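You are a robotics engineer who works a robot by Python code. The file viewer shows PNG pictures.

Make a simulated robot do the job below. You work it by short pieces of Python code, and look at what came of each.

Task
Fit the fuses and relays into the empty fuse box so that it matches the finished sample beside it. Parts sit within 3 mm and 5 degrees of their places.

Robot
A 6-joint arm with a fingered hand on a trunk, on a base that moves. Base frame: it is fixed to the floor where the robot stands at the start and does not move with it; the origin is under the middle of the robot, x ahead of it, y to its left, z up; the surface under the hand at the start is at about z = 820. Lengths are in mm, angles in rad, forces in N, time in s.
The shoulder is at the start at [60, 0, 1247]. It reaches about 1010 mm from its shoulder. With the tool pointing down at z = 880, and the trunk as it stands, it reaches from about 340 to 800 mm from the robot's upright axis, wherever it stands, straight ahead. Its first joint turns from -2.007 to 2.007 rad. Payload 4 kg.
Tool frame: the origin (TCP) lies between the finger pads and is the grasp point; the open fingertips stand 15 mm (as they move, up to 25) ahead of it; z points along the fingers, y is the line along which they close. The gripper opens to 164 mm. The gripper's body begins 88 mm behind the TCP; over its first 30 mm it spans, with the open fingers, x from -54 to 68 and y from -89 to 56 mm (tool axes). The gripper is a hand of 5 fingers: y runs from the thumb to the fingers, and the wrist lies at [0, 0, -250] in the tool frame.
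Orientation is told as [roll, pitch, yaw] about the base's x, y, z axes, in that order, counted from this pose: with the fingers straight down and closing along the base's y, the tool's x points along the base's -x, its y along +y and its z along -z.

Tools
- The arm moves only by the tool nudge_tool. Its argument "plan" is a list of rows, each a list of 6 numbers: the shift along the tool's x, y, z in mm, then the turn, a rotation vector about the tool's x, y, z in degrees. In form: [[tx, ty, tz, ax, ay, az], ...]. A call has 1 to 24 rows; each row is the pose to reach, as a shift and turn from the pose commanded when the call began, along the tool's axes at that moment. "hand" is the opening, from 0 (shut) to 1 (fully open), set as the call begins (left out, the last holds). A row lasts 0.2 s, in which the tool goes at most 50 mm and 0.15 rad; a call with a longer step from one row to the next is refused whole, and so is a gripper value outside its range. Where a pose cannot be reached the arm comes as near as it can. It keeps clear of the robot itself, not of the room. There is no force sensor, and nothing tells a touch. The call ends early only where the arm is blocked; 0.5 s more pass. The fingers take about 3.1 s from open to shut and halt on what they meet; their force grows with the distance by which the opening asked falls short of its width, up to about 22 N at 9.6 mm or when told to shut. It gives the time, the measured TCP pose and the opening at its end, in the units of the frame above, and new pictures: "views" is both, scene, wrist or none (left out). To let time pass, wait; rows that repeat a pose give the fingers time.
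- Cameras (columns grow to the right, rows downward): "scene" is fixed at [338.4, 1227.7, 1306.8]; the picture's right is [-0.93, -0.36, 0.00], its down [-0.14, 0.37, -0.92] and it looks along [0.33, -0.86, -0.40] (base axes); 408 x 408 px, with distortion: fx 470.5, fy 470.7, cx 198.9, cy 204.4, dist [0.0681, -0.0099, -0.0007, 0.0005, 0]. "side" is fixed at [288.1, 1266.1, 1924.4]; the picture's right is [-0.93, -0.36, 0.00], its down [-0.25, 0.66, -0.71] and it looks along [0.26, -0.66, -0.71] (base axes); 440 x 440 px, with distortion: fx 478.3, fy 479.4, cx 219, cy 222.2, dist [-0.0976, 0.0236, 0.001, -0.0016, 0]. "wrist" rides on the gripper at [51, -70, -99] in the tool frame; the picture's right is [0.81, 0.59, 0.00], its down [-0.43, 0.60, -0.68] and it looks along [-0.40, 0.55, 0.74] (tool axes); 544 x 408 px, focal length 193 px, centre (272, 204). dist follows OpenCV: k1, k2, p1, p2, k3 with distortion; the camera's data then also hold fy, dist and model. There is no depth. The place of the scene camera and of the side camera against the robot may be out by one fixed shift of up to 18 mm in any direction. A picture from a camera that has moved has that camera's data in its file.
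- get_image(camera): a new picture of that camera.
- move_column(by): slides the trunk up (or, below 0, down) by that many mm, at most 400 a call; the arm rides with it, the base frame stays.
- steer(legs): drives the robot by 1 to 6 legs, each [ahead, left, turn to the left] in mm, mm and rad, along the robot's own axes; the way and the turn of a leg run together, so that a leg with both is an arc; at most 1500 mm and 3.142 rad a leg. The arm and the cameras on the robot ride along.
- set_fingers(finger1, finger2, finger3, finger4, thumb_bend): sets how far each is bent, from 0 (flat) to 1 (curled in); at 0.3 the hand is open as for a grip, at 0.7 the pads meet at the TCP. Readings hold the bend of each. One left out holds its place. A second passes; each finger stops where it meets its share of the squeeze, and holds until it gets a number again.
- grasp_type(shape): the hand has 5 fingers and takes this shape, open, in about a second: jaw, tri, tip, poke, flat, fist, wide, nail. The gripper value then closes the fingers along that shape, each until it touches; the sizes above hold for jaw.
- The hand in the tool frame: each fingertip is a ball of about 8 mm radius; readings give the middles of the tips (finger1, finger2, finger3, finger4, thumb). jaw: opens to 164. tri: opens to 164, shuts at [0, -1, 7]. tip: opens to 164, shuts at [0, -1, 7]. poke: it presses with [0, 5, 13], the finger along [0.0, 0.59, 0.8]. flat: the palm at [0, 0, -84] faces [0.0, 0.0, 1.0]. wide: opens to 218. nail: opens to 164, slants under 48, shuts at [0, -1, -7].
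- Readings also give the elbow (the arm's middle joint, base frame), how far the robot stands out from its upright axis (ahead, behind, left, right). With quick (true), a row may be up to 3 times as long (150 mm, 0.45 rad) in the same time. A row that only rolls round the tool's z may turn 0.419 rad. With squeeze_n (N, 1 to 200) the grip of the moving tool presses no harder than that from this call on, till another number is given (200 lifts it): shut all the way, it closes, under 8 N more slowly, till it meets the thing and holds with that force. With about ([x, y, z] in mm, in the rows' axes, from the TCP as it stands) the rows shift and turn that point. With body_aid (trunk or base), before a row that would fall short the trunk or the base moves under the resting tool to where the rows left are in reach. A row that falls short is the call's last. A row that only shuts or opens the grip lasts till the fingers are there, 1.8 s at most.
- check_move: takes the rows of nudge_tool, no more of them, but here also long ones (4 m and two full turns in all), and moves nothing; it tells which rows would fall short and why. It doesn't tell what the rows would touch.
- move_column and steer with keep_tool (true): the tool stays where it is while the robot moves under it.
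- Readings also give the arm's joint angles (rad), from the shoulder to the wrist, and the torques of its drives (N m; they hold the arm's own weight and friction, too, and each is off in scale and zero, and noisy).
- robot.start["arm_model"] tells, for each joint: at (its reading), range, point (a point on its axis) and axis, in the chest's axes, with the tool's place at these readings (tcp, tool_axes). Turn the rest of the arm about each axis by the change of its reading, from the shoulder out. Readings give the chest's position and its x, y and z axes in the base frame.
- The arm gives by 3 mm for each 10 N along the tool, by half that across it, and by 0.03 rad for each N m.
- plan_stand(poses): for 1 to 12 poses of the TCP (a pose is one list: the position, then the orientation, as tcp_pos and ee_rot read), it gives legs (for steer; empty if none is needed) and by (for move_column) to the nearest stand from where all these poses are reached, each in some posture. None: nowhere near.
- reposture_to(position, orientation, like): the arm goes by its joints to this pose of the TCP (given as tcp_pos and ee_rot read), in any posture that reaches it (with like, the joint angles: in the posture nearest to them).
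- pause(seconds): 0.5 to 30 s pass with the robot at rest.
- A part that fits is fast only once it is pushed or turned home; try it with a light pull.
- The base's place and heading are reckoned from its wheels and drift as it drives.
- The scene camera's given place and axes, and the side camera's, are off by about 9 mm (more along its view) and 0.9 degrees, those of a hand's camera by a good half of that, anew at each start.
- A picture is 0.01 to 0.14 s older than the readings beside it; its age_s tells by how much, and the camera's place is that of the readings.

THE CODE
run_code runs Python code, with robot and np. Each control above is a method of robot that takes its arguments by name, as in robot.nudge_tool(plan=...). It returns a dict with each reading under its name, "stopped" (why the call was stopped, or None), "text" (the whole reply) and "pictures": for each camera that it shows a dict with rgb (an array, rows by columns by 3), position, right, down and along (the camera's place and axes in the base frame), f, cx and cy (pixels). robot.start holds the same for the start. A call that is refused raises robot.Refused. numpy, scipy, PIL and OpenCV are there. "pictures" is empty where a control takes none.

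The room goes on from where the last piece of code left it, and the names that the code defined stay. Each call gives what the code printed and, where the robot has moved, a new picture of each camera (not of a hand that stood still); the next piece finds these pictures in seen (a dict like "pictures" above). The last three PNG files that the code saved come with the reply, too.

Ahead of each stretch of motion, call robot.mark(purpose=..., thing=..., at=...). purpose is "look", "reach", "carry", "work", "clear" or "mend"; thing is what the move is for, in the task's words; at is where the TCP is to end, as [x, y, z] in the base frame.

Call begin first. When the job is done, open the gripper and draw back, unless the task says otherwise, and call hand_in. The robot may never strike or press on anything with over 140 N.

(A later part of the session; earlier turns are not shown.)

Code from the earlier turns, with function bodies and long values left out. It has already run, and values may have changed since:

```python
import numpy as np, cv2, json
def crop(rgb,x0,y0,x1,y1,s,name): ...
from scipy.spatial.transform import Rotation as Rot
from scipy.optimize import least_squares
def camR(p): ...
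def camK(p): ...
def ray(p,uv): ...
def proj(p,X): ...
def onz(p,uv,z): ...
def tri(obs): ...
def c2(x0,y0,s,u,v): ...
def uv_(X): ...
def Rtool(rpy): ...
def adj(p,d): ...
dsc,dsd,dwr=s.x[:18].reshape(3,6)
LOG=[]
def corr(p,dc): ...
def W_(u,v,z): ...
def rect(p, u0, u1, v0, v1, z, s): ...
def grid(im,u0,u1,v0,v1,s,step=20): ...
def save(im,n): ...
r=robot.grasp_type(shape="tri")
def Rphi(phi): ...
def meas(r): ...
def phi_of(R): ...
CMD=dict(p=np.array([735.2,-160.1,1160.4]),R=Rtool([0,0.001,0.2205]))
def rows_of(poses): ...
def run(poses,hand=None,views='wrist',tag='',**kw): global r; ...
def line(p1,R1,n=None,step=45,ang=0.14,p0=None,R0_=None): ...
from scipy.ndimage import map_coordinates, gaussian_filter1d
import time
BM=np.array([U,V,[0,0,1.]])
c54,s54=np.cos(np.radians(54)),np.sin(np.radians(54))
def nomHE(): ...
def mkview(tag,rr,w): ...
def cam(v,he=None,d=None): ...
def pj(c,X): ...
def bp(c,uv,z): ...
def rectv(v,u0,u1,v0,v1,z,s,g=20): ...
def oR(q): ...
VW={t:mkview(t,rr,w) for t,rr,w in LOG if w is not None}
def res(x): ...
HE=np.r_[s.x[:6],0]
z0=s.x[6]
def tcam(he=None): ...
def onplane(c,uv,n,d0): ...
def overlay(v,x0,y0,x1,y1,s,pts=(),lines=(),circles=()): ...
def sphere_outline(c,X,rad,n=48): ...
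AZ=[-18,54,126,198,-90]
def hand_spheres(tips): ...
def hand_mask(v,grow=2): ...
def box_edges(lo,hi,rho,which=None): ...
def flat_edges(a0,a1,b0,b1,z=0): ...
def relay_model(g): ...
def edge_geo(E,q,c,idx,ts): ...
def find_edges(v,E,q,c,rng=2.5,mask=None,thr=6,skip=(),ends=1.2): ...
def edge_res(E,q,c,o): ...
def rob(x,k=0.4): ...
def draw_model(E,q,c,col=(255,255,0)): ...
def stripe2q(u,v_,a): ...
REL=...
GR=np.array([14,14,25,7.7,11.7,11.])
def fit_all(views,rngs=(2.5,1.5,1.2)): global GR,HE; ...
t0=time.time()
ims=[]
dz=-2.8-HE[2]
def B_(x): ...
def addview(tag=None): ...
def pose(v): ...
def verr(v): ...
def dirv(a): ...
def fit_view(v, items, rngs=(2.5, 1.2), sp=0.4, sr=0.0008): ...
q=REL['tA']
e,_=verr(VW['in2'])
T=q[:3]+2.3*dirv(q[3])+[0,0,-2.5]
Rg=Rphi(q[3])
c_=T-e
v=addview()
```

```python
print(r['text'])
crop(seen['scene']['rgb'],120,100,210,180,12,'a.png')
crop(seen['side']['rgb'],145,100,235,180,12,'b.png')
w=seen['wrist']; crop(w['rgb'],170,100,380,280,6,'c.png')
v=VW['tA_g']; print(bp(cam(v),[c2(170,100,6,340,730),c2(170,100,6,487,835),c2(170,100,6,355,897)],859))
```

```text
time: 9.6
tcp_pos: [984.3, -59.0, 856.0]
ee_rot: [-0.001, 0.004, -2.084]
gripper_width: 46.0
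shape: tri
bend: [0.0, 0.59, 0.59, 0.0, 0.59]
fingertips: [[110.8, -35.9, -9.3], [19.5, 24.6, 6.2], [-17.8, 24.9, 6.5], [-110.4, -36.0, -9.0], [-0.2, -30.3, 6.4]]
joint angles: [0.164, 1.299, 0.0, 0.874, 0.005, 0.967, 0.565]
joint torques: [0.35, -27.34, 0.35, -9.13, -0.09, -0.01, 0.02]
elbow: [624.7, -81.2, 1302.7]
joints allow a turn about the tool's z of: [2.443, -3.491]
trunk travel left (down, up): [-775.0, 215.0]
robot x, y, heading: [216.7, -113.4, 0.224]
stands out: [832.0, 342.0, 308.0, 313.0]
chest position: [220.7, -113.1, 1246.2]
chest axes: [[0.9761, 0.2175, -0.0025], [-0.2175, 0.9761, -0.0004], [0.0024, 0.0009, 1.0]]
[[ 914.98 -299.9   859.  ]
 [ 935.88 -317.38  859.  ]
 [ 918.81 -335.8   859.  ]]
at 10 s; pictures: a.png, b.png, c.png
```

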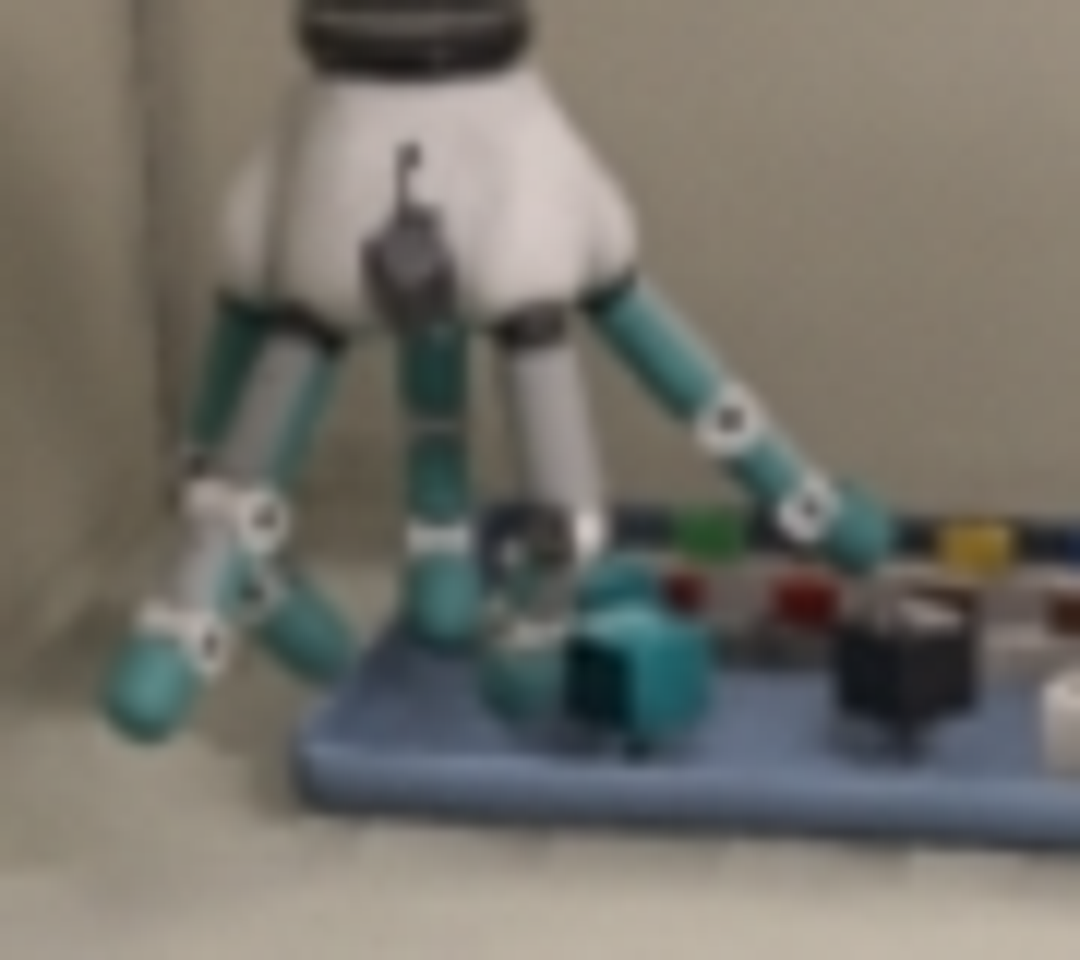

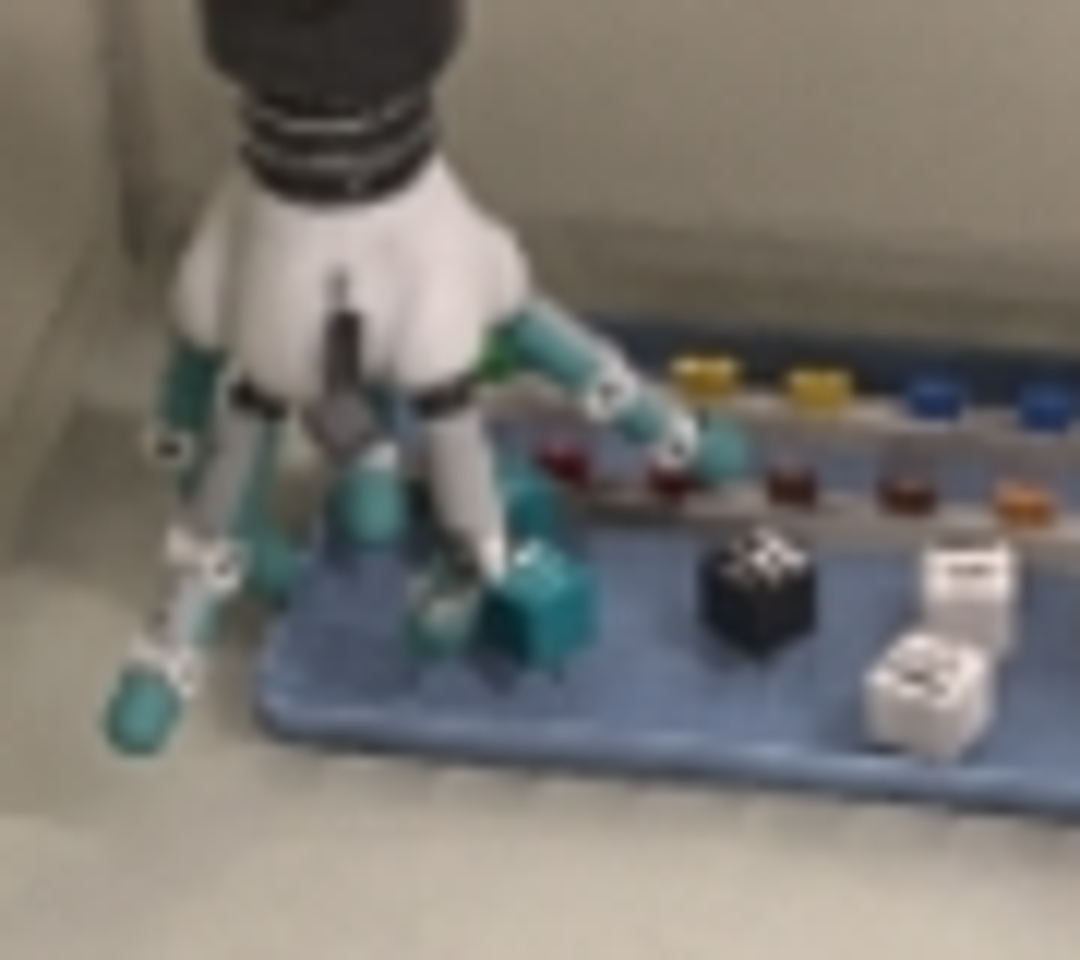

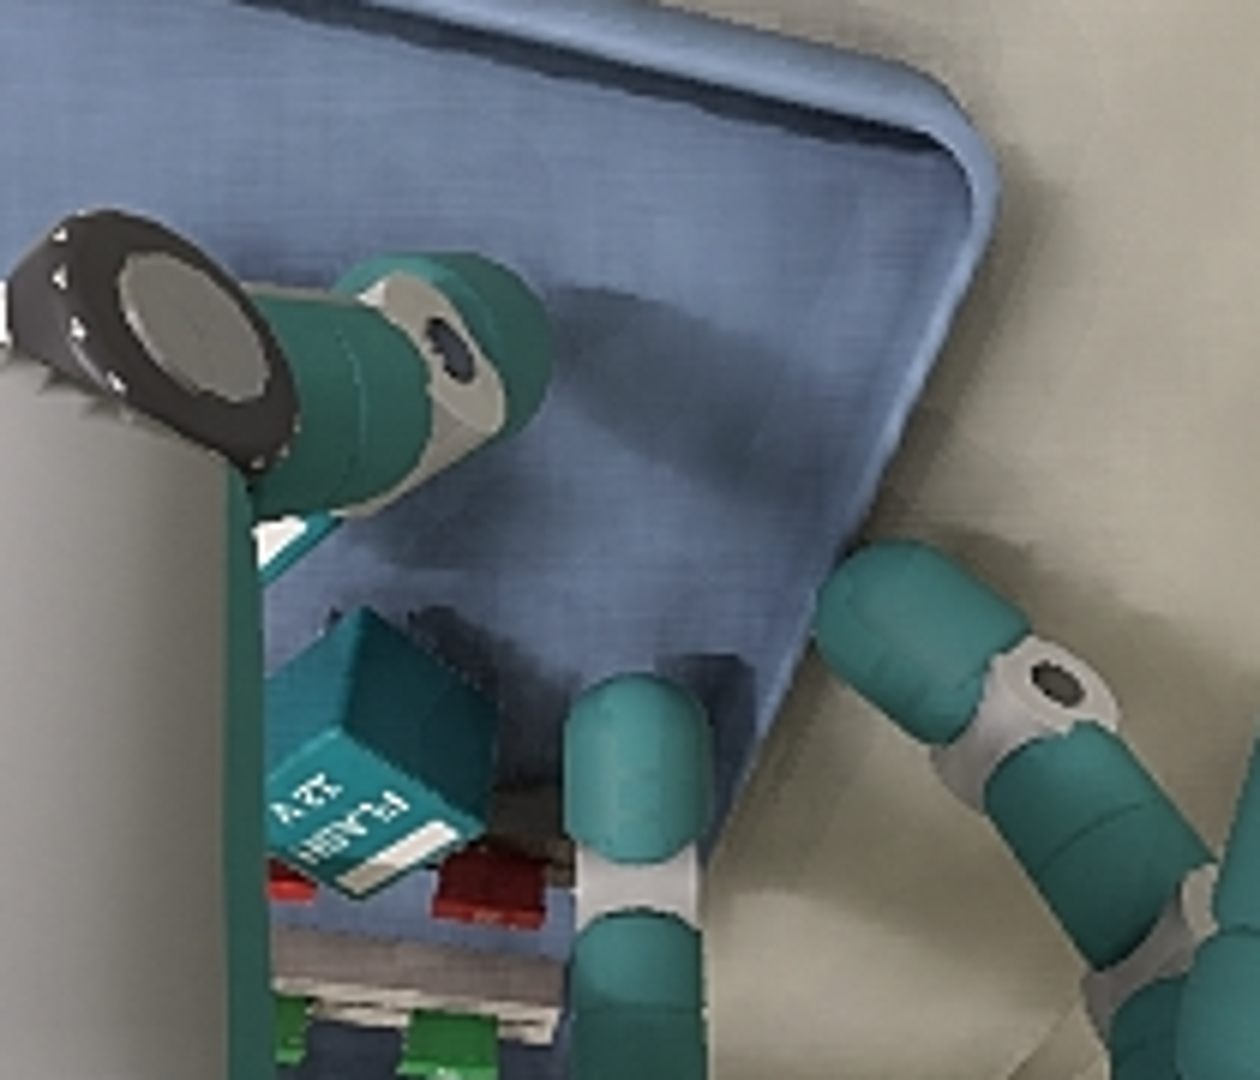

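```python
def fit_obj(views,E,q0,free=(0,1,3),rngs=(2.5,1.5,1.2),prior=None,skip=()):
    q=np.array(q0,float); free=list(free); qp=q.copy()
    for rng in rngs:
        O=[(cam(v),find_edges(v,E,q,cam(v),rng,v['mask'],skip=skip)) for v in views]; O=[o for o in O if o[1] is not None and len(o[1]['idx'])>1]
        def res(x):
            qq=q.copy(); qq[free]=x
            return np.concatenate([rob(edge_res(E,qq,c,o))/0.45 for c,o in O]+[(x-qp[free])/(np.array(prior)[free] if prior is not None else 20)])
        s=least_squares(res,q[free],x_scale='jac',max_nfev=20); q[free]=s.x
    sig=np.sqrt(np.diag(np.linalg.pinv(s.jac.T@s.jac)))
    return q,len(s.fun),round(float(np.sqrt(2*s.cost/len(s.fun))*.45),2),sig
v=VW['tA_g']
print(fit_view(v,[(relay_model(GR),REL[k]) for k in REL if k!='tA']),v['d'])
out=fit_obj([v],relay_model(GR),[916.9,-317.8,858.9,-43,0,0]); print(out); REL['tA']=out[0]
save(overlay(v,190,170,290,290,9,[],[l for k in REL for l in draw_model(relay_model(GR),REL[k],cam(v))]),'a.png')
save(np.hstack([rectv(VW[t],690,970,-430,-330,843.5,5,10) for t in('tri','in1','in2')]),'b.png')
crop(v['rgb'],0,195,150,275,10,'c.png')
```

```text
(248, np.float64(0.19993316319521207)) [-0.94 -0.24  0.35 -0.    0.    0.  ]
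(array([ 916.8 , -319.7 ,  858.9 ,  -37.93,    0.  ,    0.  ]), 61, 0.19, array([0.15, 0.16, 0.86]))
at 10 s; pictures: a.png, b.png, c.png
```

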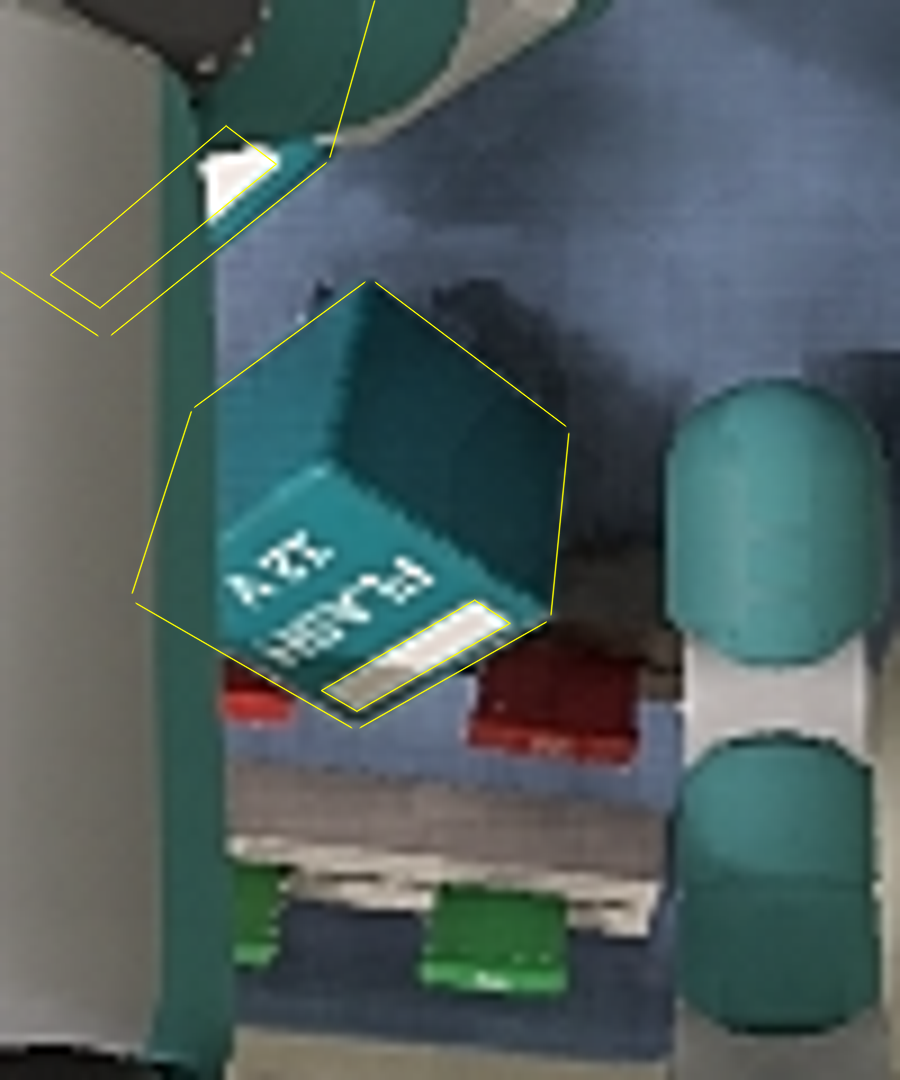

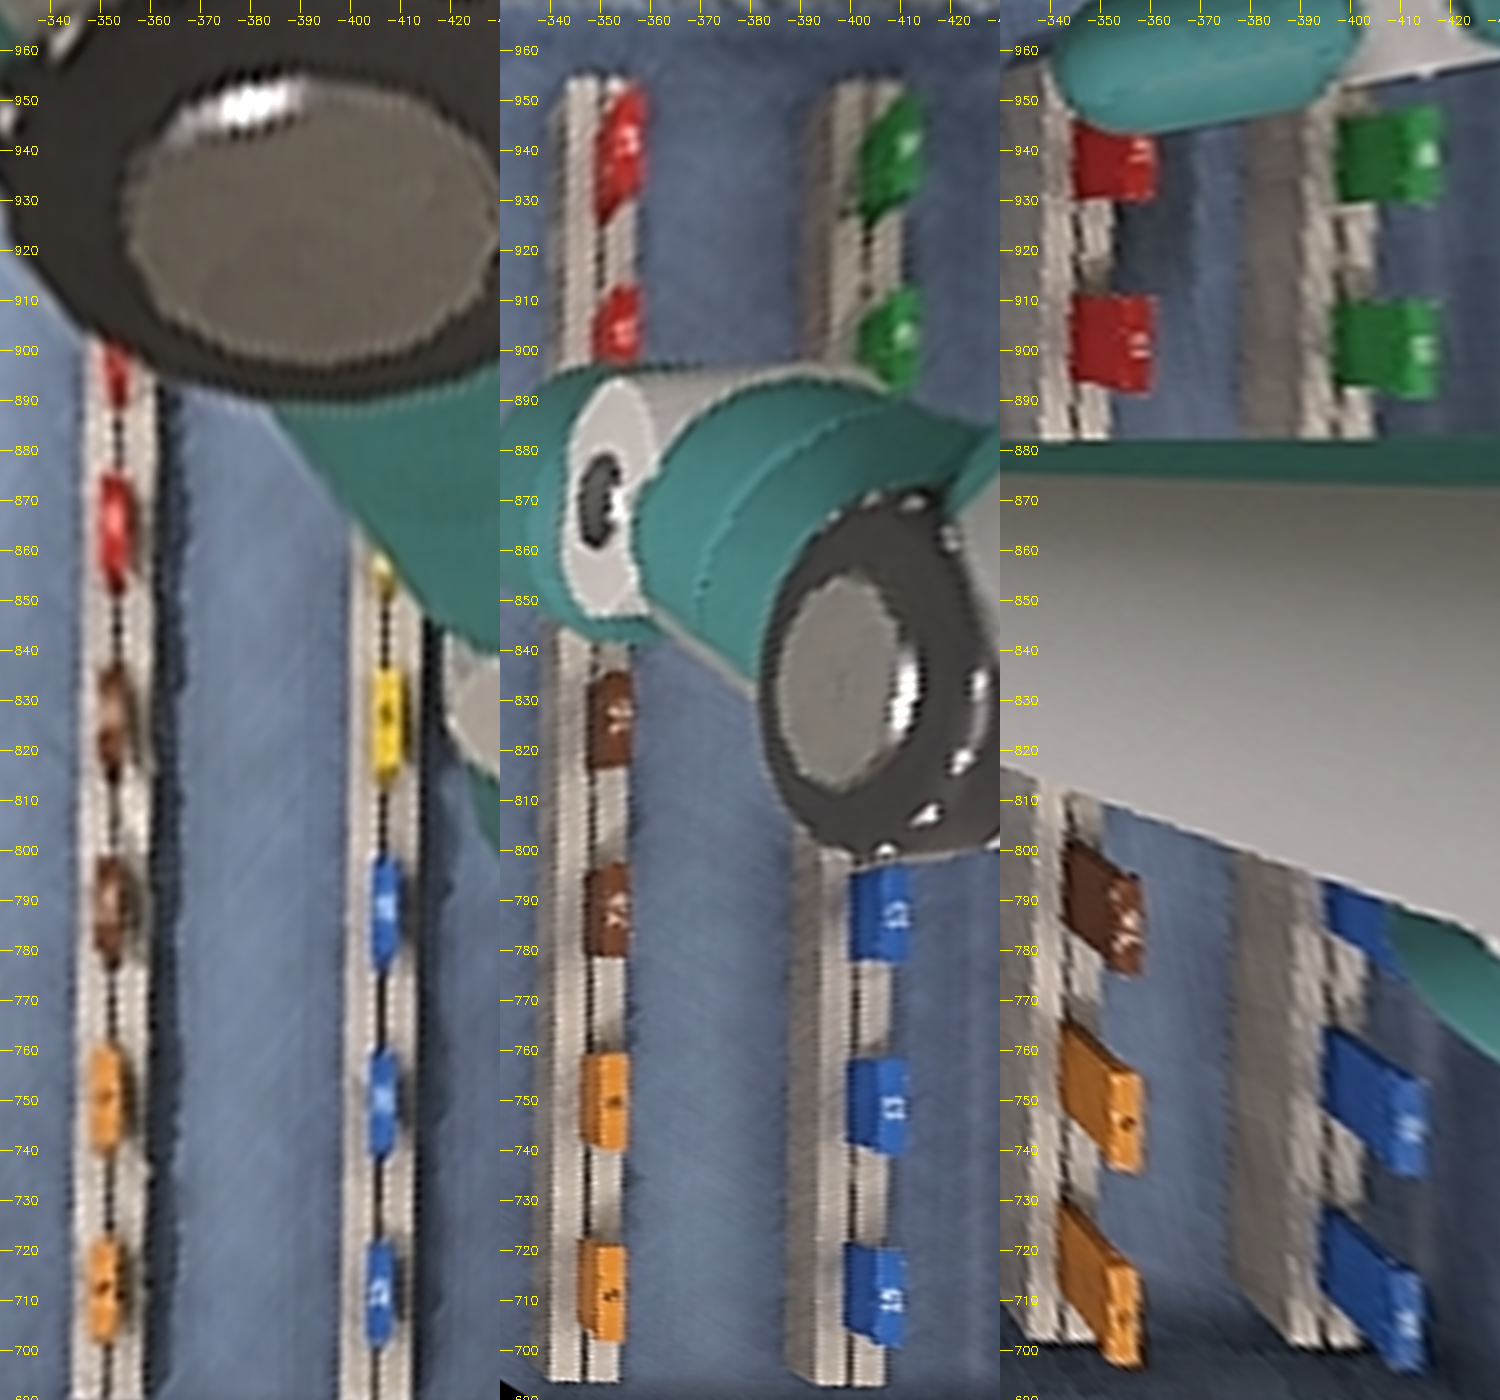

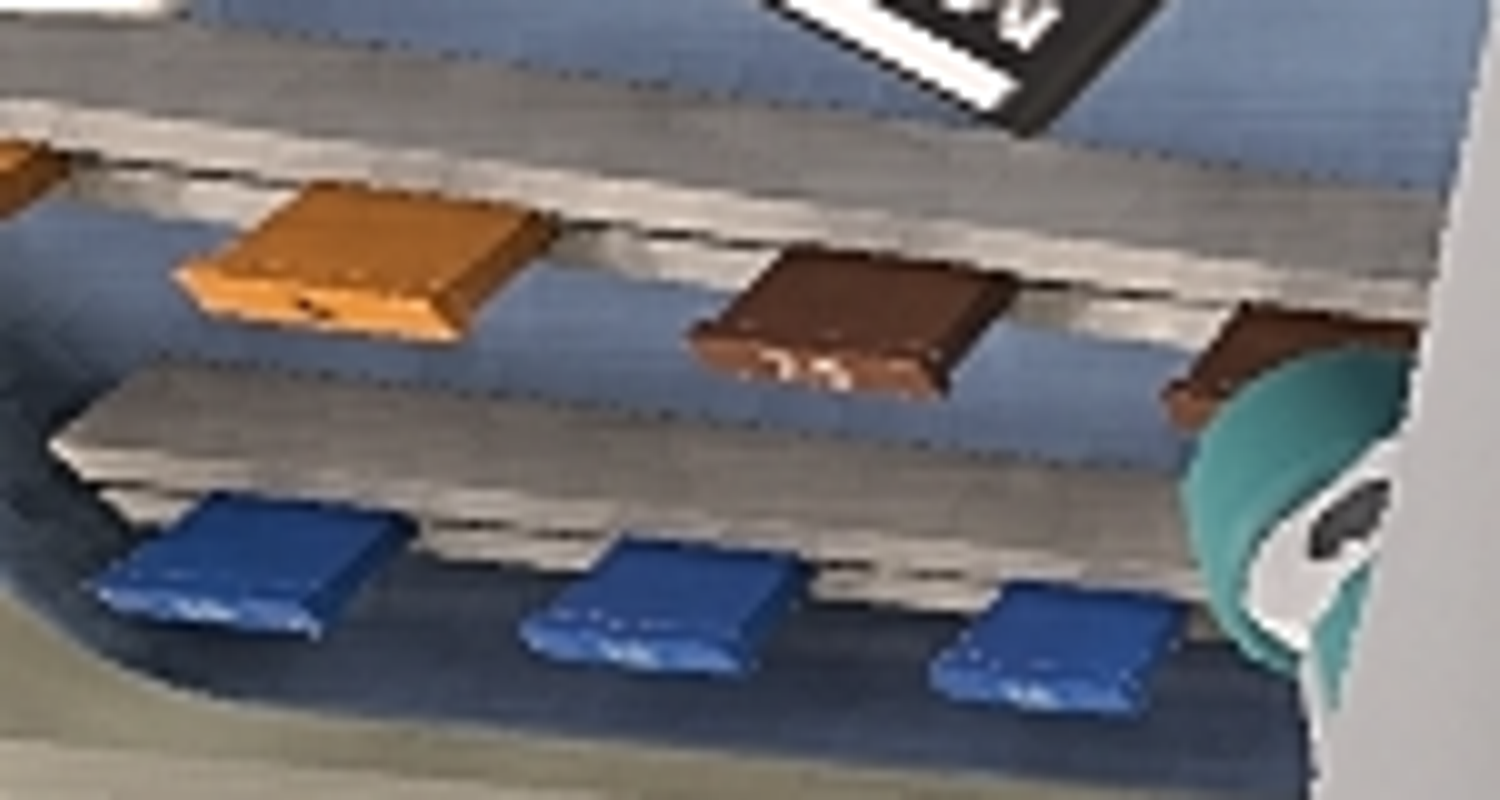

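```python
def fuse_model(g): # cap a1,b1 ; body a2,b2 ; H
    cap=box_edges([-g[0],-g[1],-2.0],[g[0],g[1],0],0.4)
    cap=[e for e in cap if not(e[2][2]<0 or e[3][2]<0)]
    body=box_edges([-g[2],-g[3],-g[4]],[g[2],g[3],-3.5],0.4)
    body=[e for e in body if not(e[2][2]>0 or e[3][2]>0)]
    return cap+body
GF=np.array([9.6,2.55,9.0,2.0,12.3])
names=[['o1','o2','n1','n2','r1','r2','r3'],['b1','b2','b3','y1','y2','g1','g2']]
FU={n:np.array([711.5+38*k,(-351,-405)[i]-0.5*k,846,-0.7,0,0]) for i in(0,1) for k,n in enumerate(names[i])}
def fit_fuses(views,rngs=(2,1.2,1.0)):
    global GF
    keys=list(FU)
    for rng in rngs:
        E=fuse_model(GF)
        O=[(cam(VW[t]),j,find_edges(VW[t],E,FU[k],cam(VW[t]),rng,VW[t]['mask'],ends=0.8)) for t in views for j,k in enumerate(keys)]
        O=[o for o in O if o[2] is not None and len(o[2]['idx'])>3]
        def un(x):
            qs=[np.array([x[11+j],x[6+j//7]+np.tan(np.radians(x[8]))*38*(j%7),x[5]+x[9]*(j%7)+x[10]*(j//7),x[8],0,0]) for j in range(14)]
            return x[:5],qs
        def res(x):
            g,qs=un(x); E=fuse_model(g)
            return np.concatenate([rob(edge_res(E,qs[j],c,o))/0.45 for c,j,o in O]+[(x[11:]-np.array([711.5+38*(j%7) for j in range(14)]))/3,[x[9]/0.05,x[10]/0.1]])
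        x0=np.r_[GF,FU['o1'][2],FU['o1'][1],FU['b1'][1],FU['o1'][3],0,0,[FU[k][0] for k in keys]]
        s=least_squares(res,x0,x_scale='jac',max_nfev=15); GF,qs=un(s.x)
        for k,q in zip(keys,qs): FU[k]=q
        print(len(s.fun),np.sqrt(2*s.cost/len(s.fun))*.45,s.x)
fit_fuses(['tri','in1','in2','tA_g'])
v=VW['in2']; save(overlay(v,20,160,280,260,6,[],[l for k in FU for l in draw_model(fuse_model(GF),FU[k],cam(v))]),'a.png')
def tips_at(rr):
    return np.array([[110.8,-35.9,-9.3],[rr*c54,rr*s54,6.4],[-rr*c54,rr*s54,6.4],[-110.4,-36,-9.1],[0,-rr,6.4]])
def clearance(p,Rb,rr,excl=()):
    S=hand_spheres(tips_at(rr)); X=np.array([s[0] for s in S])@Rb.T+p; rad=np.array([s[1] for s in S]); out={}
    for k,q in list(REL.items())+list(FU.items()):
        if k in excl: continue
        h=np.array([GR[0],GR[1],GR[2]/2]) if k in REL else np.array([GF[0],GF[1],GF[4]/2])
        Y=(X-q[:3])@oR(q)+[0,0,h[2]]; d=np.linalg.norm(np.maximum(np.abs(Y)-h,0),axis=1)-rad
        if d.min()<12: out[k]=(round(float(d.min()),1),int(d.argmin()//27)+1)
    return out
def Rb(phi): return BM@Rphi(phi)
q=REL['tA']
for ph in(0,90,180,-90):
    for rr in(30,33):
        a=q[3]+ph; print(ph,rr,clearance(q[:3]+2.3*dirv(a)+[0,0,-0.5],Rb(a),rr))
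```

```text
735 0.33108348084998424 [   9.4     2.54    8.83    1.95   11.99  847.48 -350.66 -405.54   -0.83   -0.02   -0.03  712.02  749.98  787.91  825.89  863.04  902.26  939.72  711.33
  749.19  787.18  824.92  863.5   900.45  938.86]
704 0.1927833140640231 [   9.23    2.39    8.81    1.99   12.41  847.93 -350.62 -405.56   -0.83   -0.02    0.06  712.15  749.99  787.88  825.88  863.09  901.33  939.75  711.15
  749.01  786.79  824.75  863.5   900.84  938.97]
710 0.19084234229514116 [   9.22    2.39    8.8     1.98   12.42  847.97 -350.61 -405.55   -0.83   -0.02    0.06  712.16  750.    787.89  825.88  863.59  902.04  939.66  711.2
  749.04  786.69  824.73  863.5   900.87  939.07]
0 30 {'tA': (5.1, 3), 'tB': (1.3, 5), 'r2': (6.8, 3), 'r3': (-4.6, 3)}
0 33 {'tA': (8.0, 2), 'tB': (1.3, 5), 'r2': (7.6, 3), 'r3': (-5.0, 3)}
90 30 {'tA': (5.0, 3), 'tB': (1.3, 2), 'bA': (0.7, 1), 'r2': (-0.6, 5)}
90 33 {'tA': (7.9, 3), 'tB': (0.0, 2), 'bA': (0.7, 1), 'r2': (-2.7, 5)}
180 30 {'tA': (5.1, 3), 'tB': (-8.2, 3), 'r3': (4.4, 5)}
180 33 {'tA': (8.0, 2), 'tB': (-9.4, 3), 'r3': (2.9, 5)}
-90 30 {'tA': (5.0, 3), 'r2': (-4.6, 2), 'r3': (6.9, 2)}
-90 33 {'tA': (7.9, 3), 'r1': (11.4, 3), 'r2': (-4.7, 2), 'r3': (6.9, 2)}
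at 10 s; pictures: a.png
```

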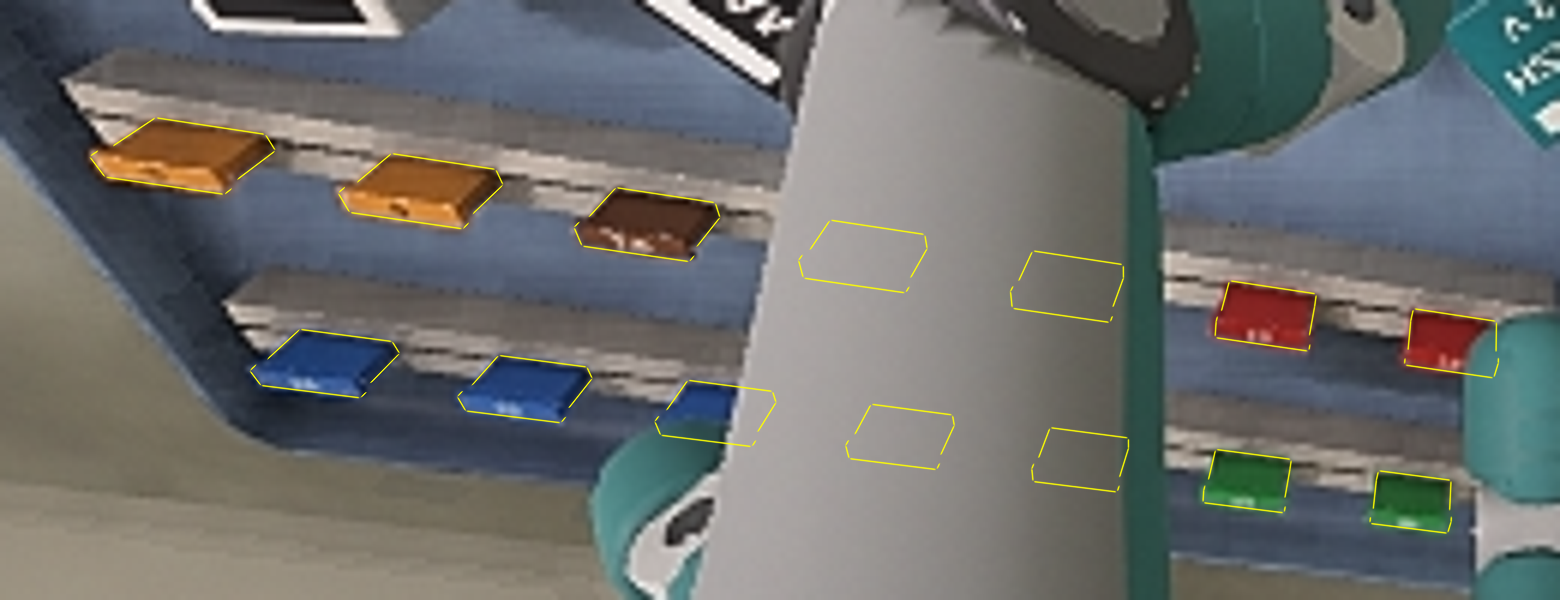

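```python
for k in REL:
    q=REL[k]
    for ph in(0,90,180,-90):
        a=q[3]+ph; print(k,ph,round(a),clearance(q[:3]+2.3*dirv(a)+[0,0,0.5],Rb(a),31,excl=[k]))
v=VW['tA_g']; p,R=pose(v); print(clearance(p,R,30.5))
```

```text
tA 0 -38 {'tB': (1.4, 5), 'r2': (7.3, 3), 'r3': (-3.9, 3)}
tA 90 52 {'tB': (1.3, 2), 'bA': (1.6, 1), 'r2': (-0.8, 5)}
tA 180 142 {'tB': (-8.1, 3), 'r3': (4.4, 5)}
tA -90 -128 {'r2': (-3.8, 2), 'r3': (7.2, 2)}
tB 0 -38 {'tA': (-8.2, 3)}
tB 90 52 {'wA': (0.9, 1)}
tB 180 142 {'tA': (1.5, 5), 'bA': (7.0, 2)}
tB -90 -128 {'tA': (1.1, 2), 'bA': (-0.4, 3)}
bA 0 -130 {'tA': (2.4, 1), 'wB': (0.3, 3)}
bA 90 -40 {'tB': (8.1, 2), 'wA': (11.0, 5), 'o1': (11.7, 4)}
bA 180 50 {'tB': (-0.6, 3)}
bA -90 -220 {'wB': (1.0, 2)}
wA 0 68 {'wB': (-4.8, 5)}
wA 90 158 {'o2': (11.3, 1)}
wA 180 248 {'tB': (2.8, 1), 'wB': (-8.6, 2)}
wA -90 -22 {'bA': (9.5, 3), 'wB': (5.4, 3)}
wB 0 -81 {'wA': (-5.1, 5)}
wB 90 9 {'wA': (6.6, 2), 'bB': (-7.2, 5), 'b2': (10.7, 4)}
wB 180 99 {'wA': (-7.2, 3)}
wB -90 -171 {'bA': (-0.8, 5), 'bB': (3.4, 3)}
bB 0 -124 {'o1': (7.4, 2)}
bB 90 -34 {'wB': (-8.4, 2), 'o1': (9.7, 3)}
bB 180 56 {'wB': (-8.2, 3)}
bB -90 -214 {'wA': (9.5, 4), 'wB': (4.8, 5)}
{'tA': (9.4, 3), 'tB': (8.6, 5)}
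at 10 s; pictures: none, as the robot has not moved
```

```python
ERR=np.array([-1.5,-2.2,0.5])
def here(): return BM@CMD['p']+ERR, phi_of(CMD['R'])
def P_(p,R): return (B_(np.asarray(p,float)-ERR),R if np.ndim(R) else Rphi(R))
def ease(n,a=0.25):
    # progress with soft start and end
    t=(np.arange(n)+.5)/n; w=np.minimum(1,np.minimum(t,1-t)/a); return np.cumsum(w)/w.sum()
def transfer(p0,f0,p1,f1,zc=None,maxrows=24,step=46,dang=8.2):
    p0,p1=np.array(p0,float),np.array(p1,float)
    for n in range(1,maxrows+1):
        s=ease(n,0.25 if n<8 else 2/n); Q=p0+np.outer(s,p1-p0)
        if zc is not None:
            t=np.arange(1,n+1)/n; Q[:,2]+=np.maximum(0,zc-Q[:,2])*np.clip(np.minimum(t,1-t)*3.5,0,1)
        t=np.arange(1,n+1)/n; F=f0+(f1-f0)*(s if np.abs(np.diff(np.r_[0,s])*(f1-f0)).max()<dang else t)
        if np.linalg.norm(np.diff(np.vstack([p0,Q]),axis=0),axis=1).max()<step and abs(f1-f0)/n<dang and (n>=3 or np.linalg.norm(p1-p0)<25): break
    return [P_(a,b) for a,b in zip(Q,F)]
def vert(p,f,dzs): return [P_(np.array(p)+[0,0,d],f) for d in dzs]
def statics(ex=()): return [(relay_model(GR),REL[k]) for k in REL if k not in ex]+[(fuse_model(GF),FU[k]) for k in FU if k not in ex]
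def show(v,box=(170,100,380,280),s=6,extra=()):
    L=[l for E,q in list(statics())+list(extra) for l in draw_model(E,q,cam(v))]
    return overlay(v,*box,s,[],L)
def relay_target(k,ph):
    q=REL[k]; a=q[3]+ph; return q[:3]+2.3*dirv(a)+[0,0,-0.5],a
T,a=relay_target('wA',-90); p,f=here()
robot.mark(purpose="reach",thing="white relay",at=[float(x) for x in B_(T)])
path=vert(p,f,[8,20])+transfer(p+[0,0,20],f,T+[0,0,26],a,zc=895)
path[2]=P_(BM@path[2][0]+ERR+[0,0,3],path[2][1])
print(uv_([x[0] for x in path]))
run(path,tag='wA_h')
v=addview(); print(fit_view(v,statics()),v['d'],verr(v),pose(v)[0]-T)
print(fit_obj([v],relay_model(GR),REL['wA']),REL['wA'])
save(show(v,(60,40,400,300),4),'a.png')
```

```text
[[ 947.74 -270.75  863.96]
 [ 947.74 -270.75  875.96]
 [ 934.99 -268.49  890.01]
 [ 896.73 -261.73  894.5 ]
 [ 858.48 -254.96  894.5 ]
 [ 820.23 -248.2   894.5 ]
 [ 781.97 -241.43  889.85]
 [ 769.22 -239.18  883.92]]
wA_h t 11.6 stop None uvz [ 768.53 -240.13  884.6 ] err [-0.7  -0.96  0.68] rot [-0.33 -0.36 -0.08] w 46.0
(304, np.float64(0.2037415209846667)) [-0.51  0.4  -0.46  0.    0.    0.  ] (array([-0.39, -0.53,  0.8 ]), array([-0.26, -0.33, -0.01])) [ 1.11  1.67 26.3 ]
(array([ 765.54, -240.47,  858.92,   68.37,    0.  ,    0.  ]), 101, 0.12, array([0.07, 0.06, 0.37])) [ 765.58 -240.53  858.92   68.41    0.      0.  ]
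at 12 s; pictures: scene, wrist, side, a.png
```

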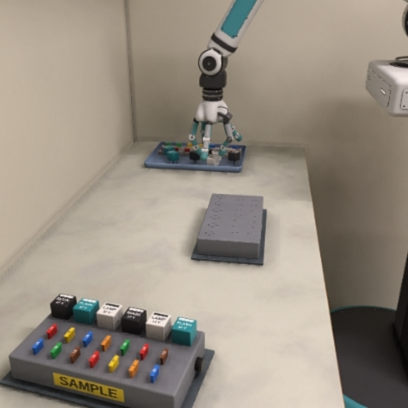

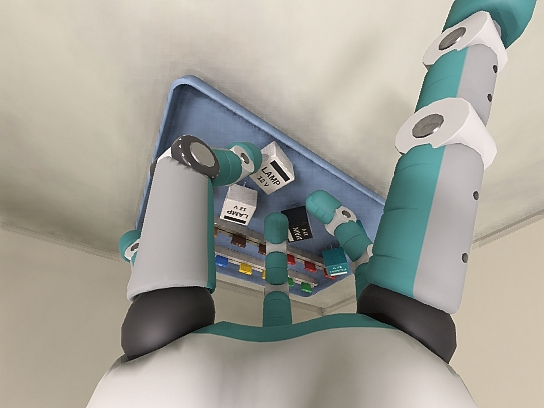

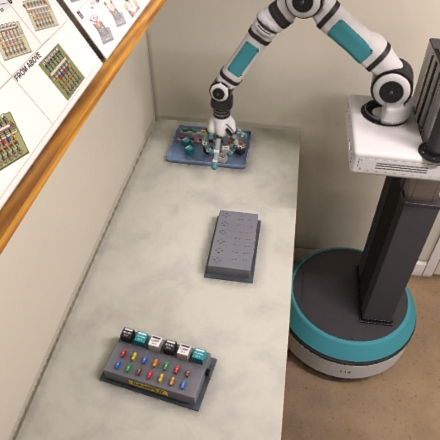

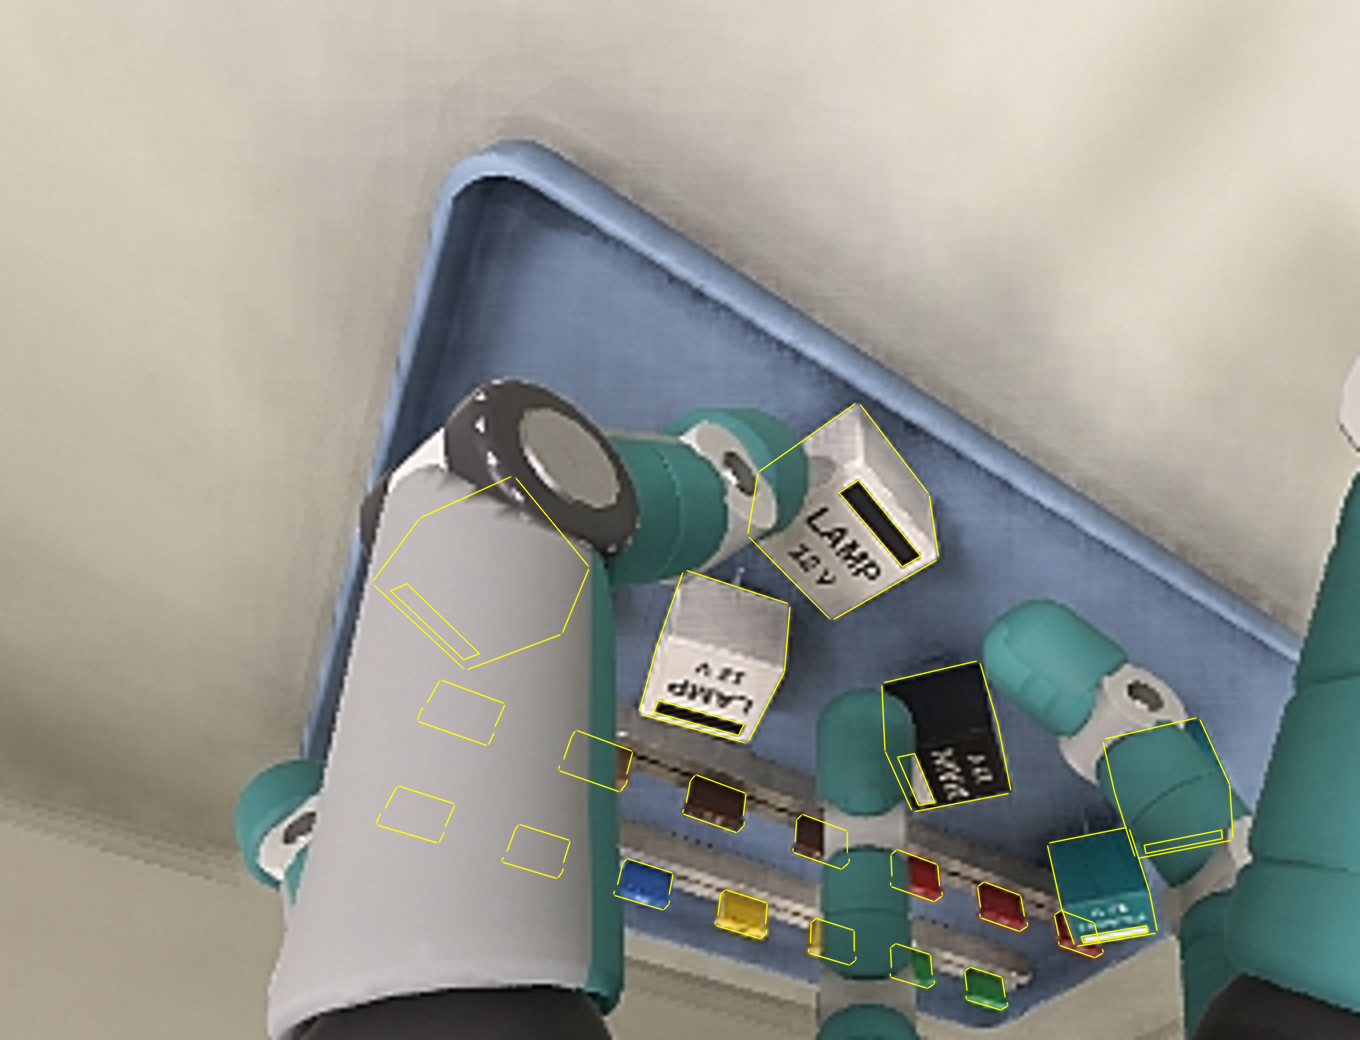

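```python
ERR=verr(v)[0]
run(vert(T,a,[20,13,7,2,0]),tag='wA_g')
v=addview(); print(fit_view(v,statics()),v['d'],verr(v),pose(v)[0]-T)
print(fit_obj([v],relay_model(GR),REL['wA']),REL['wA'])
save(show(v),'a.png')
```

```text
wA_g t 13.0 stop None uvz [ 767.04 -243.59  858.8 ] err [-1.08 -2.75  1.18] rot [-0.33 -0.05 -0.08] w 46.0
(314, np.float64(0.25181961948325077)) [-0.01  1.72 -0.49  0.    0.    0.  ] (array([-0.49, -1.24,  0.39]), array([-0.3 , -0.09, -0.09])) [-0.09 -0.71 -0.4 ]
(array([ 765.53, -240.48,  858.92,   68.4 ,    0.  ,    0.  ]), 111, 0.13, array([0.08, 0.05, 0.33])) [ 765.58 -240.53  858.92   68.41    0.      0.  ]
at 13 s; pictures: scene, wrist, side, a.png
```

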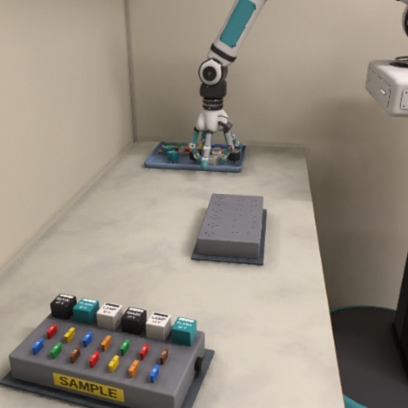

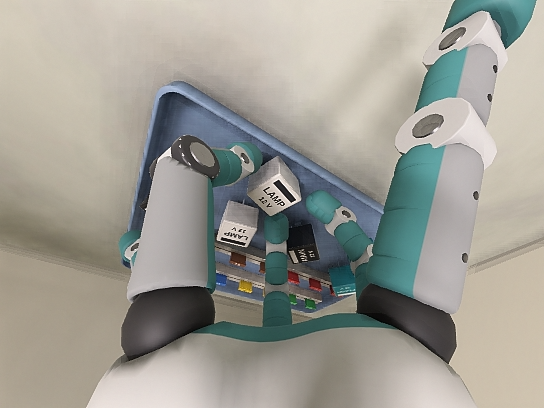

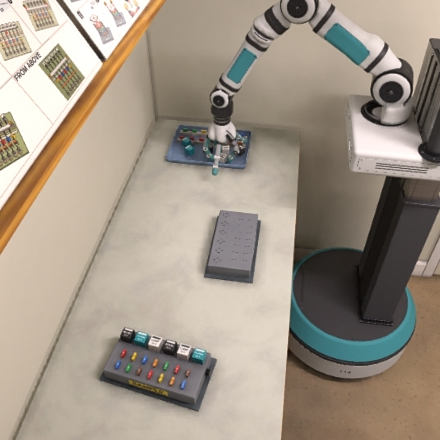

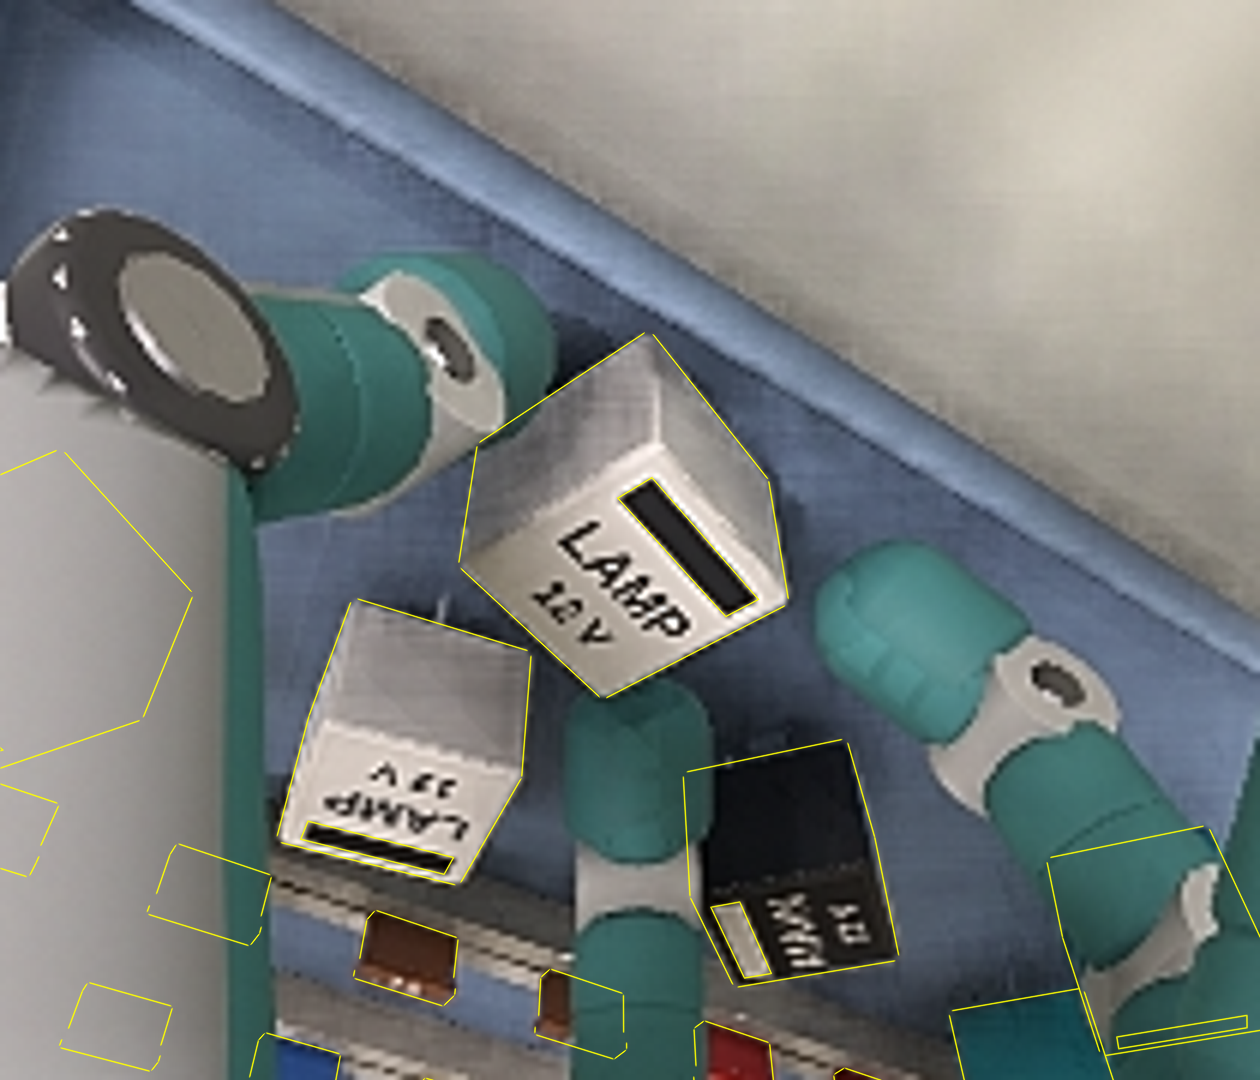

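```python
def stay(): return [(CMD['p'].copy(),CMD['R'].copy())]
run(stay(),hand=0,tag='wA_c'); print(r['fingertips'],r['bend'])
v=addview(); print(fit_view(v,statics(['wA']),sp=0.7),v['d'],verr(v),pose(v)[0]-T)
out=fit_obj([v],relay_model(GR),REL['wA'],free=range(6),prior=[3,3,0.5,5,3,3]); print(out,REL['wA'])
save(overlay(v,170,100,380,280,6,[(q,(255,0,255)) for X in v['tips'] for q in sphere_outline(tcam(),X,8)],draw_model(relay_model(GR),out[0],cam(v))),'a.png')
```

```text
wA_c t 14.5 stop None uvz [ 766.92 -243.67  858.8 ] err [-1.2  -2.82  1.18] rot [-0.33 -0.05 -0.08] w 27.1
[[104.5, -34.2, -2.7], [8.6, 17.5, 4.7], [-8.1, 17.2, 4.8], [-103.2, -34.0, -3.6], [0.3, -19.1, 5.8]] [0.13, 0.65, 0.65, 0.13, 0.63]
(180, np.float64(0.24168742186925365)) [-0.13  1.97 -0.3   0.    0.    0.  ] (array([-0.73, -1.06,  0.58]), array([-0.31, -0.08, -0.1 ])) [-0.34 -0.53 -0.22]
(array([ 765.84, -240.58,  859.93,   70.25,   -4.04,    0.03]), 68, 0.22, array([0.26, 0.24, 0.34, 0.56, 0.91, 0.32])) [ 765.58 -240.53  858.92   68.41    0.      0.  ]
at 15 s; pictures: scene, wrist, side, a.png
```

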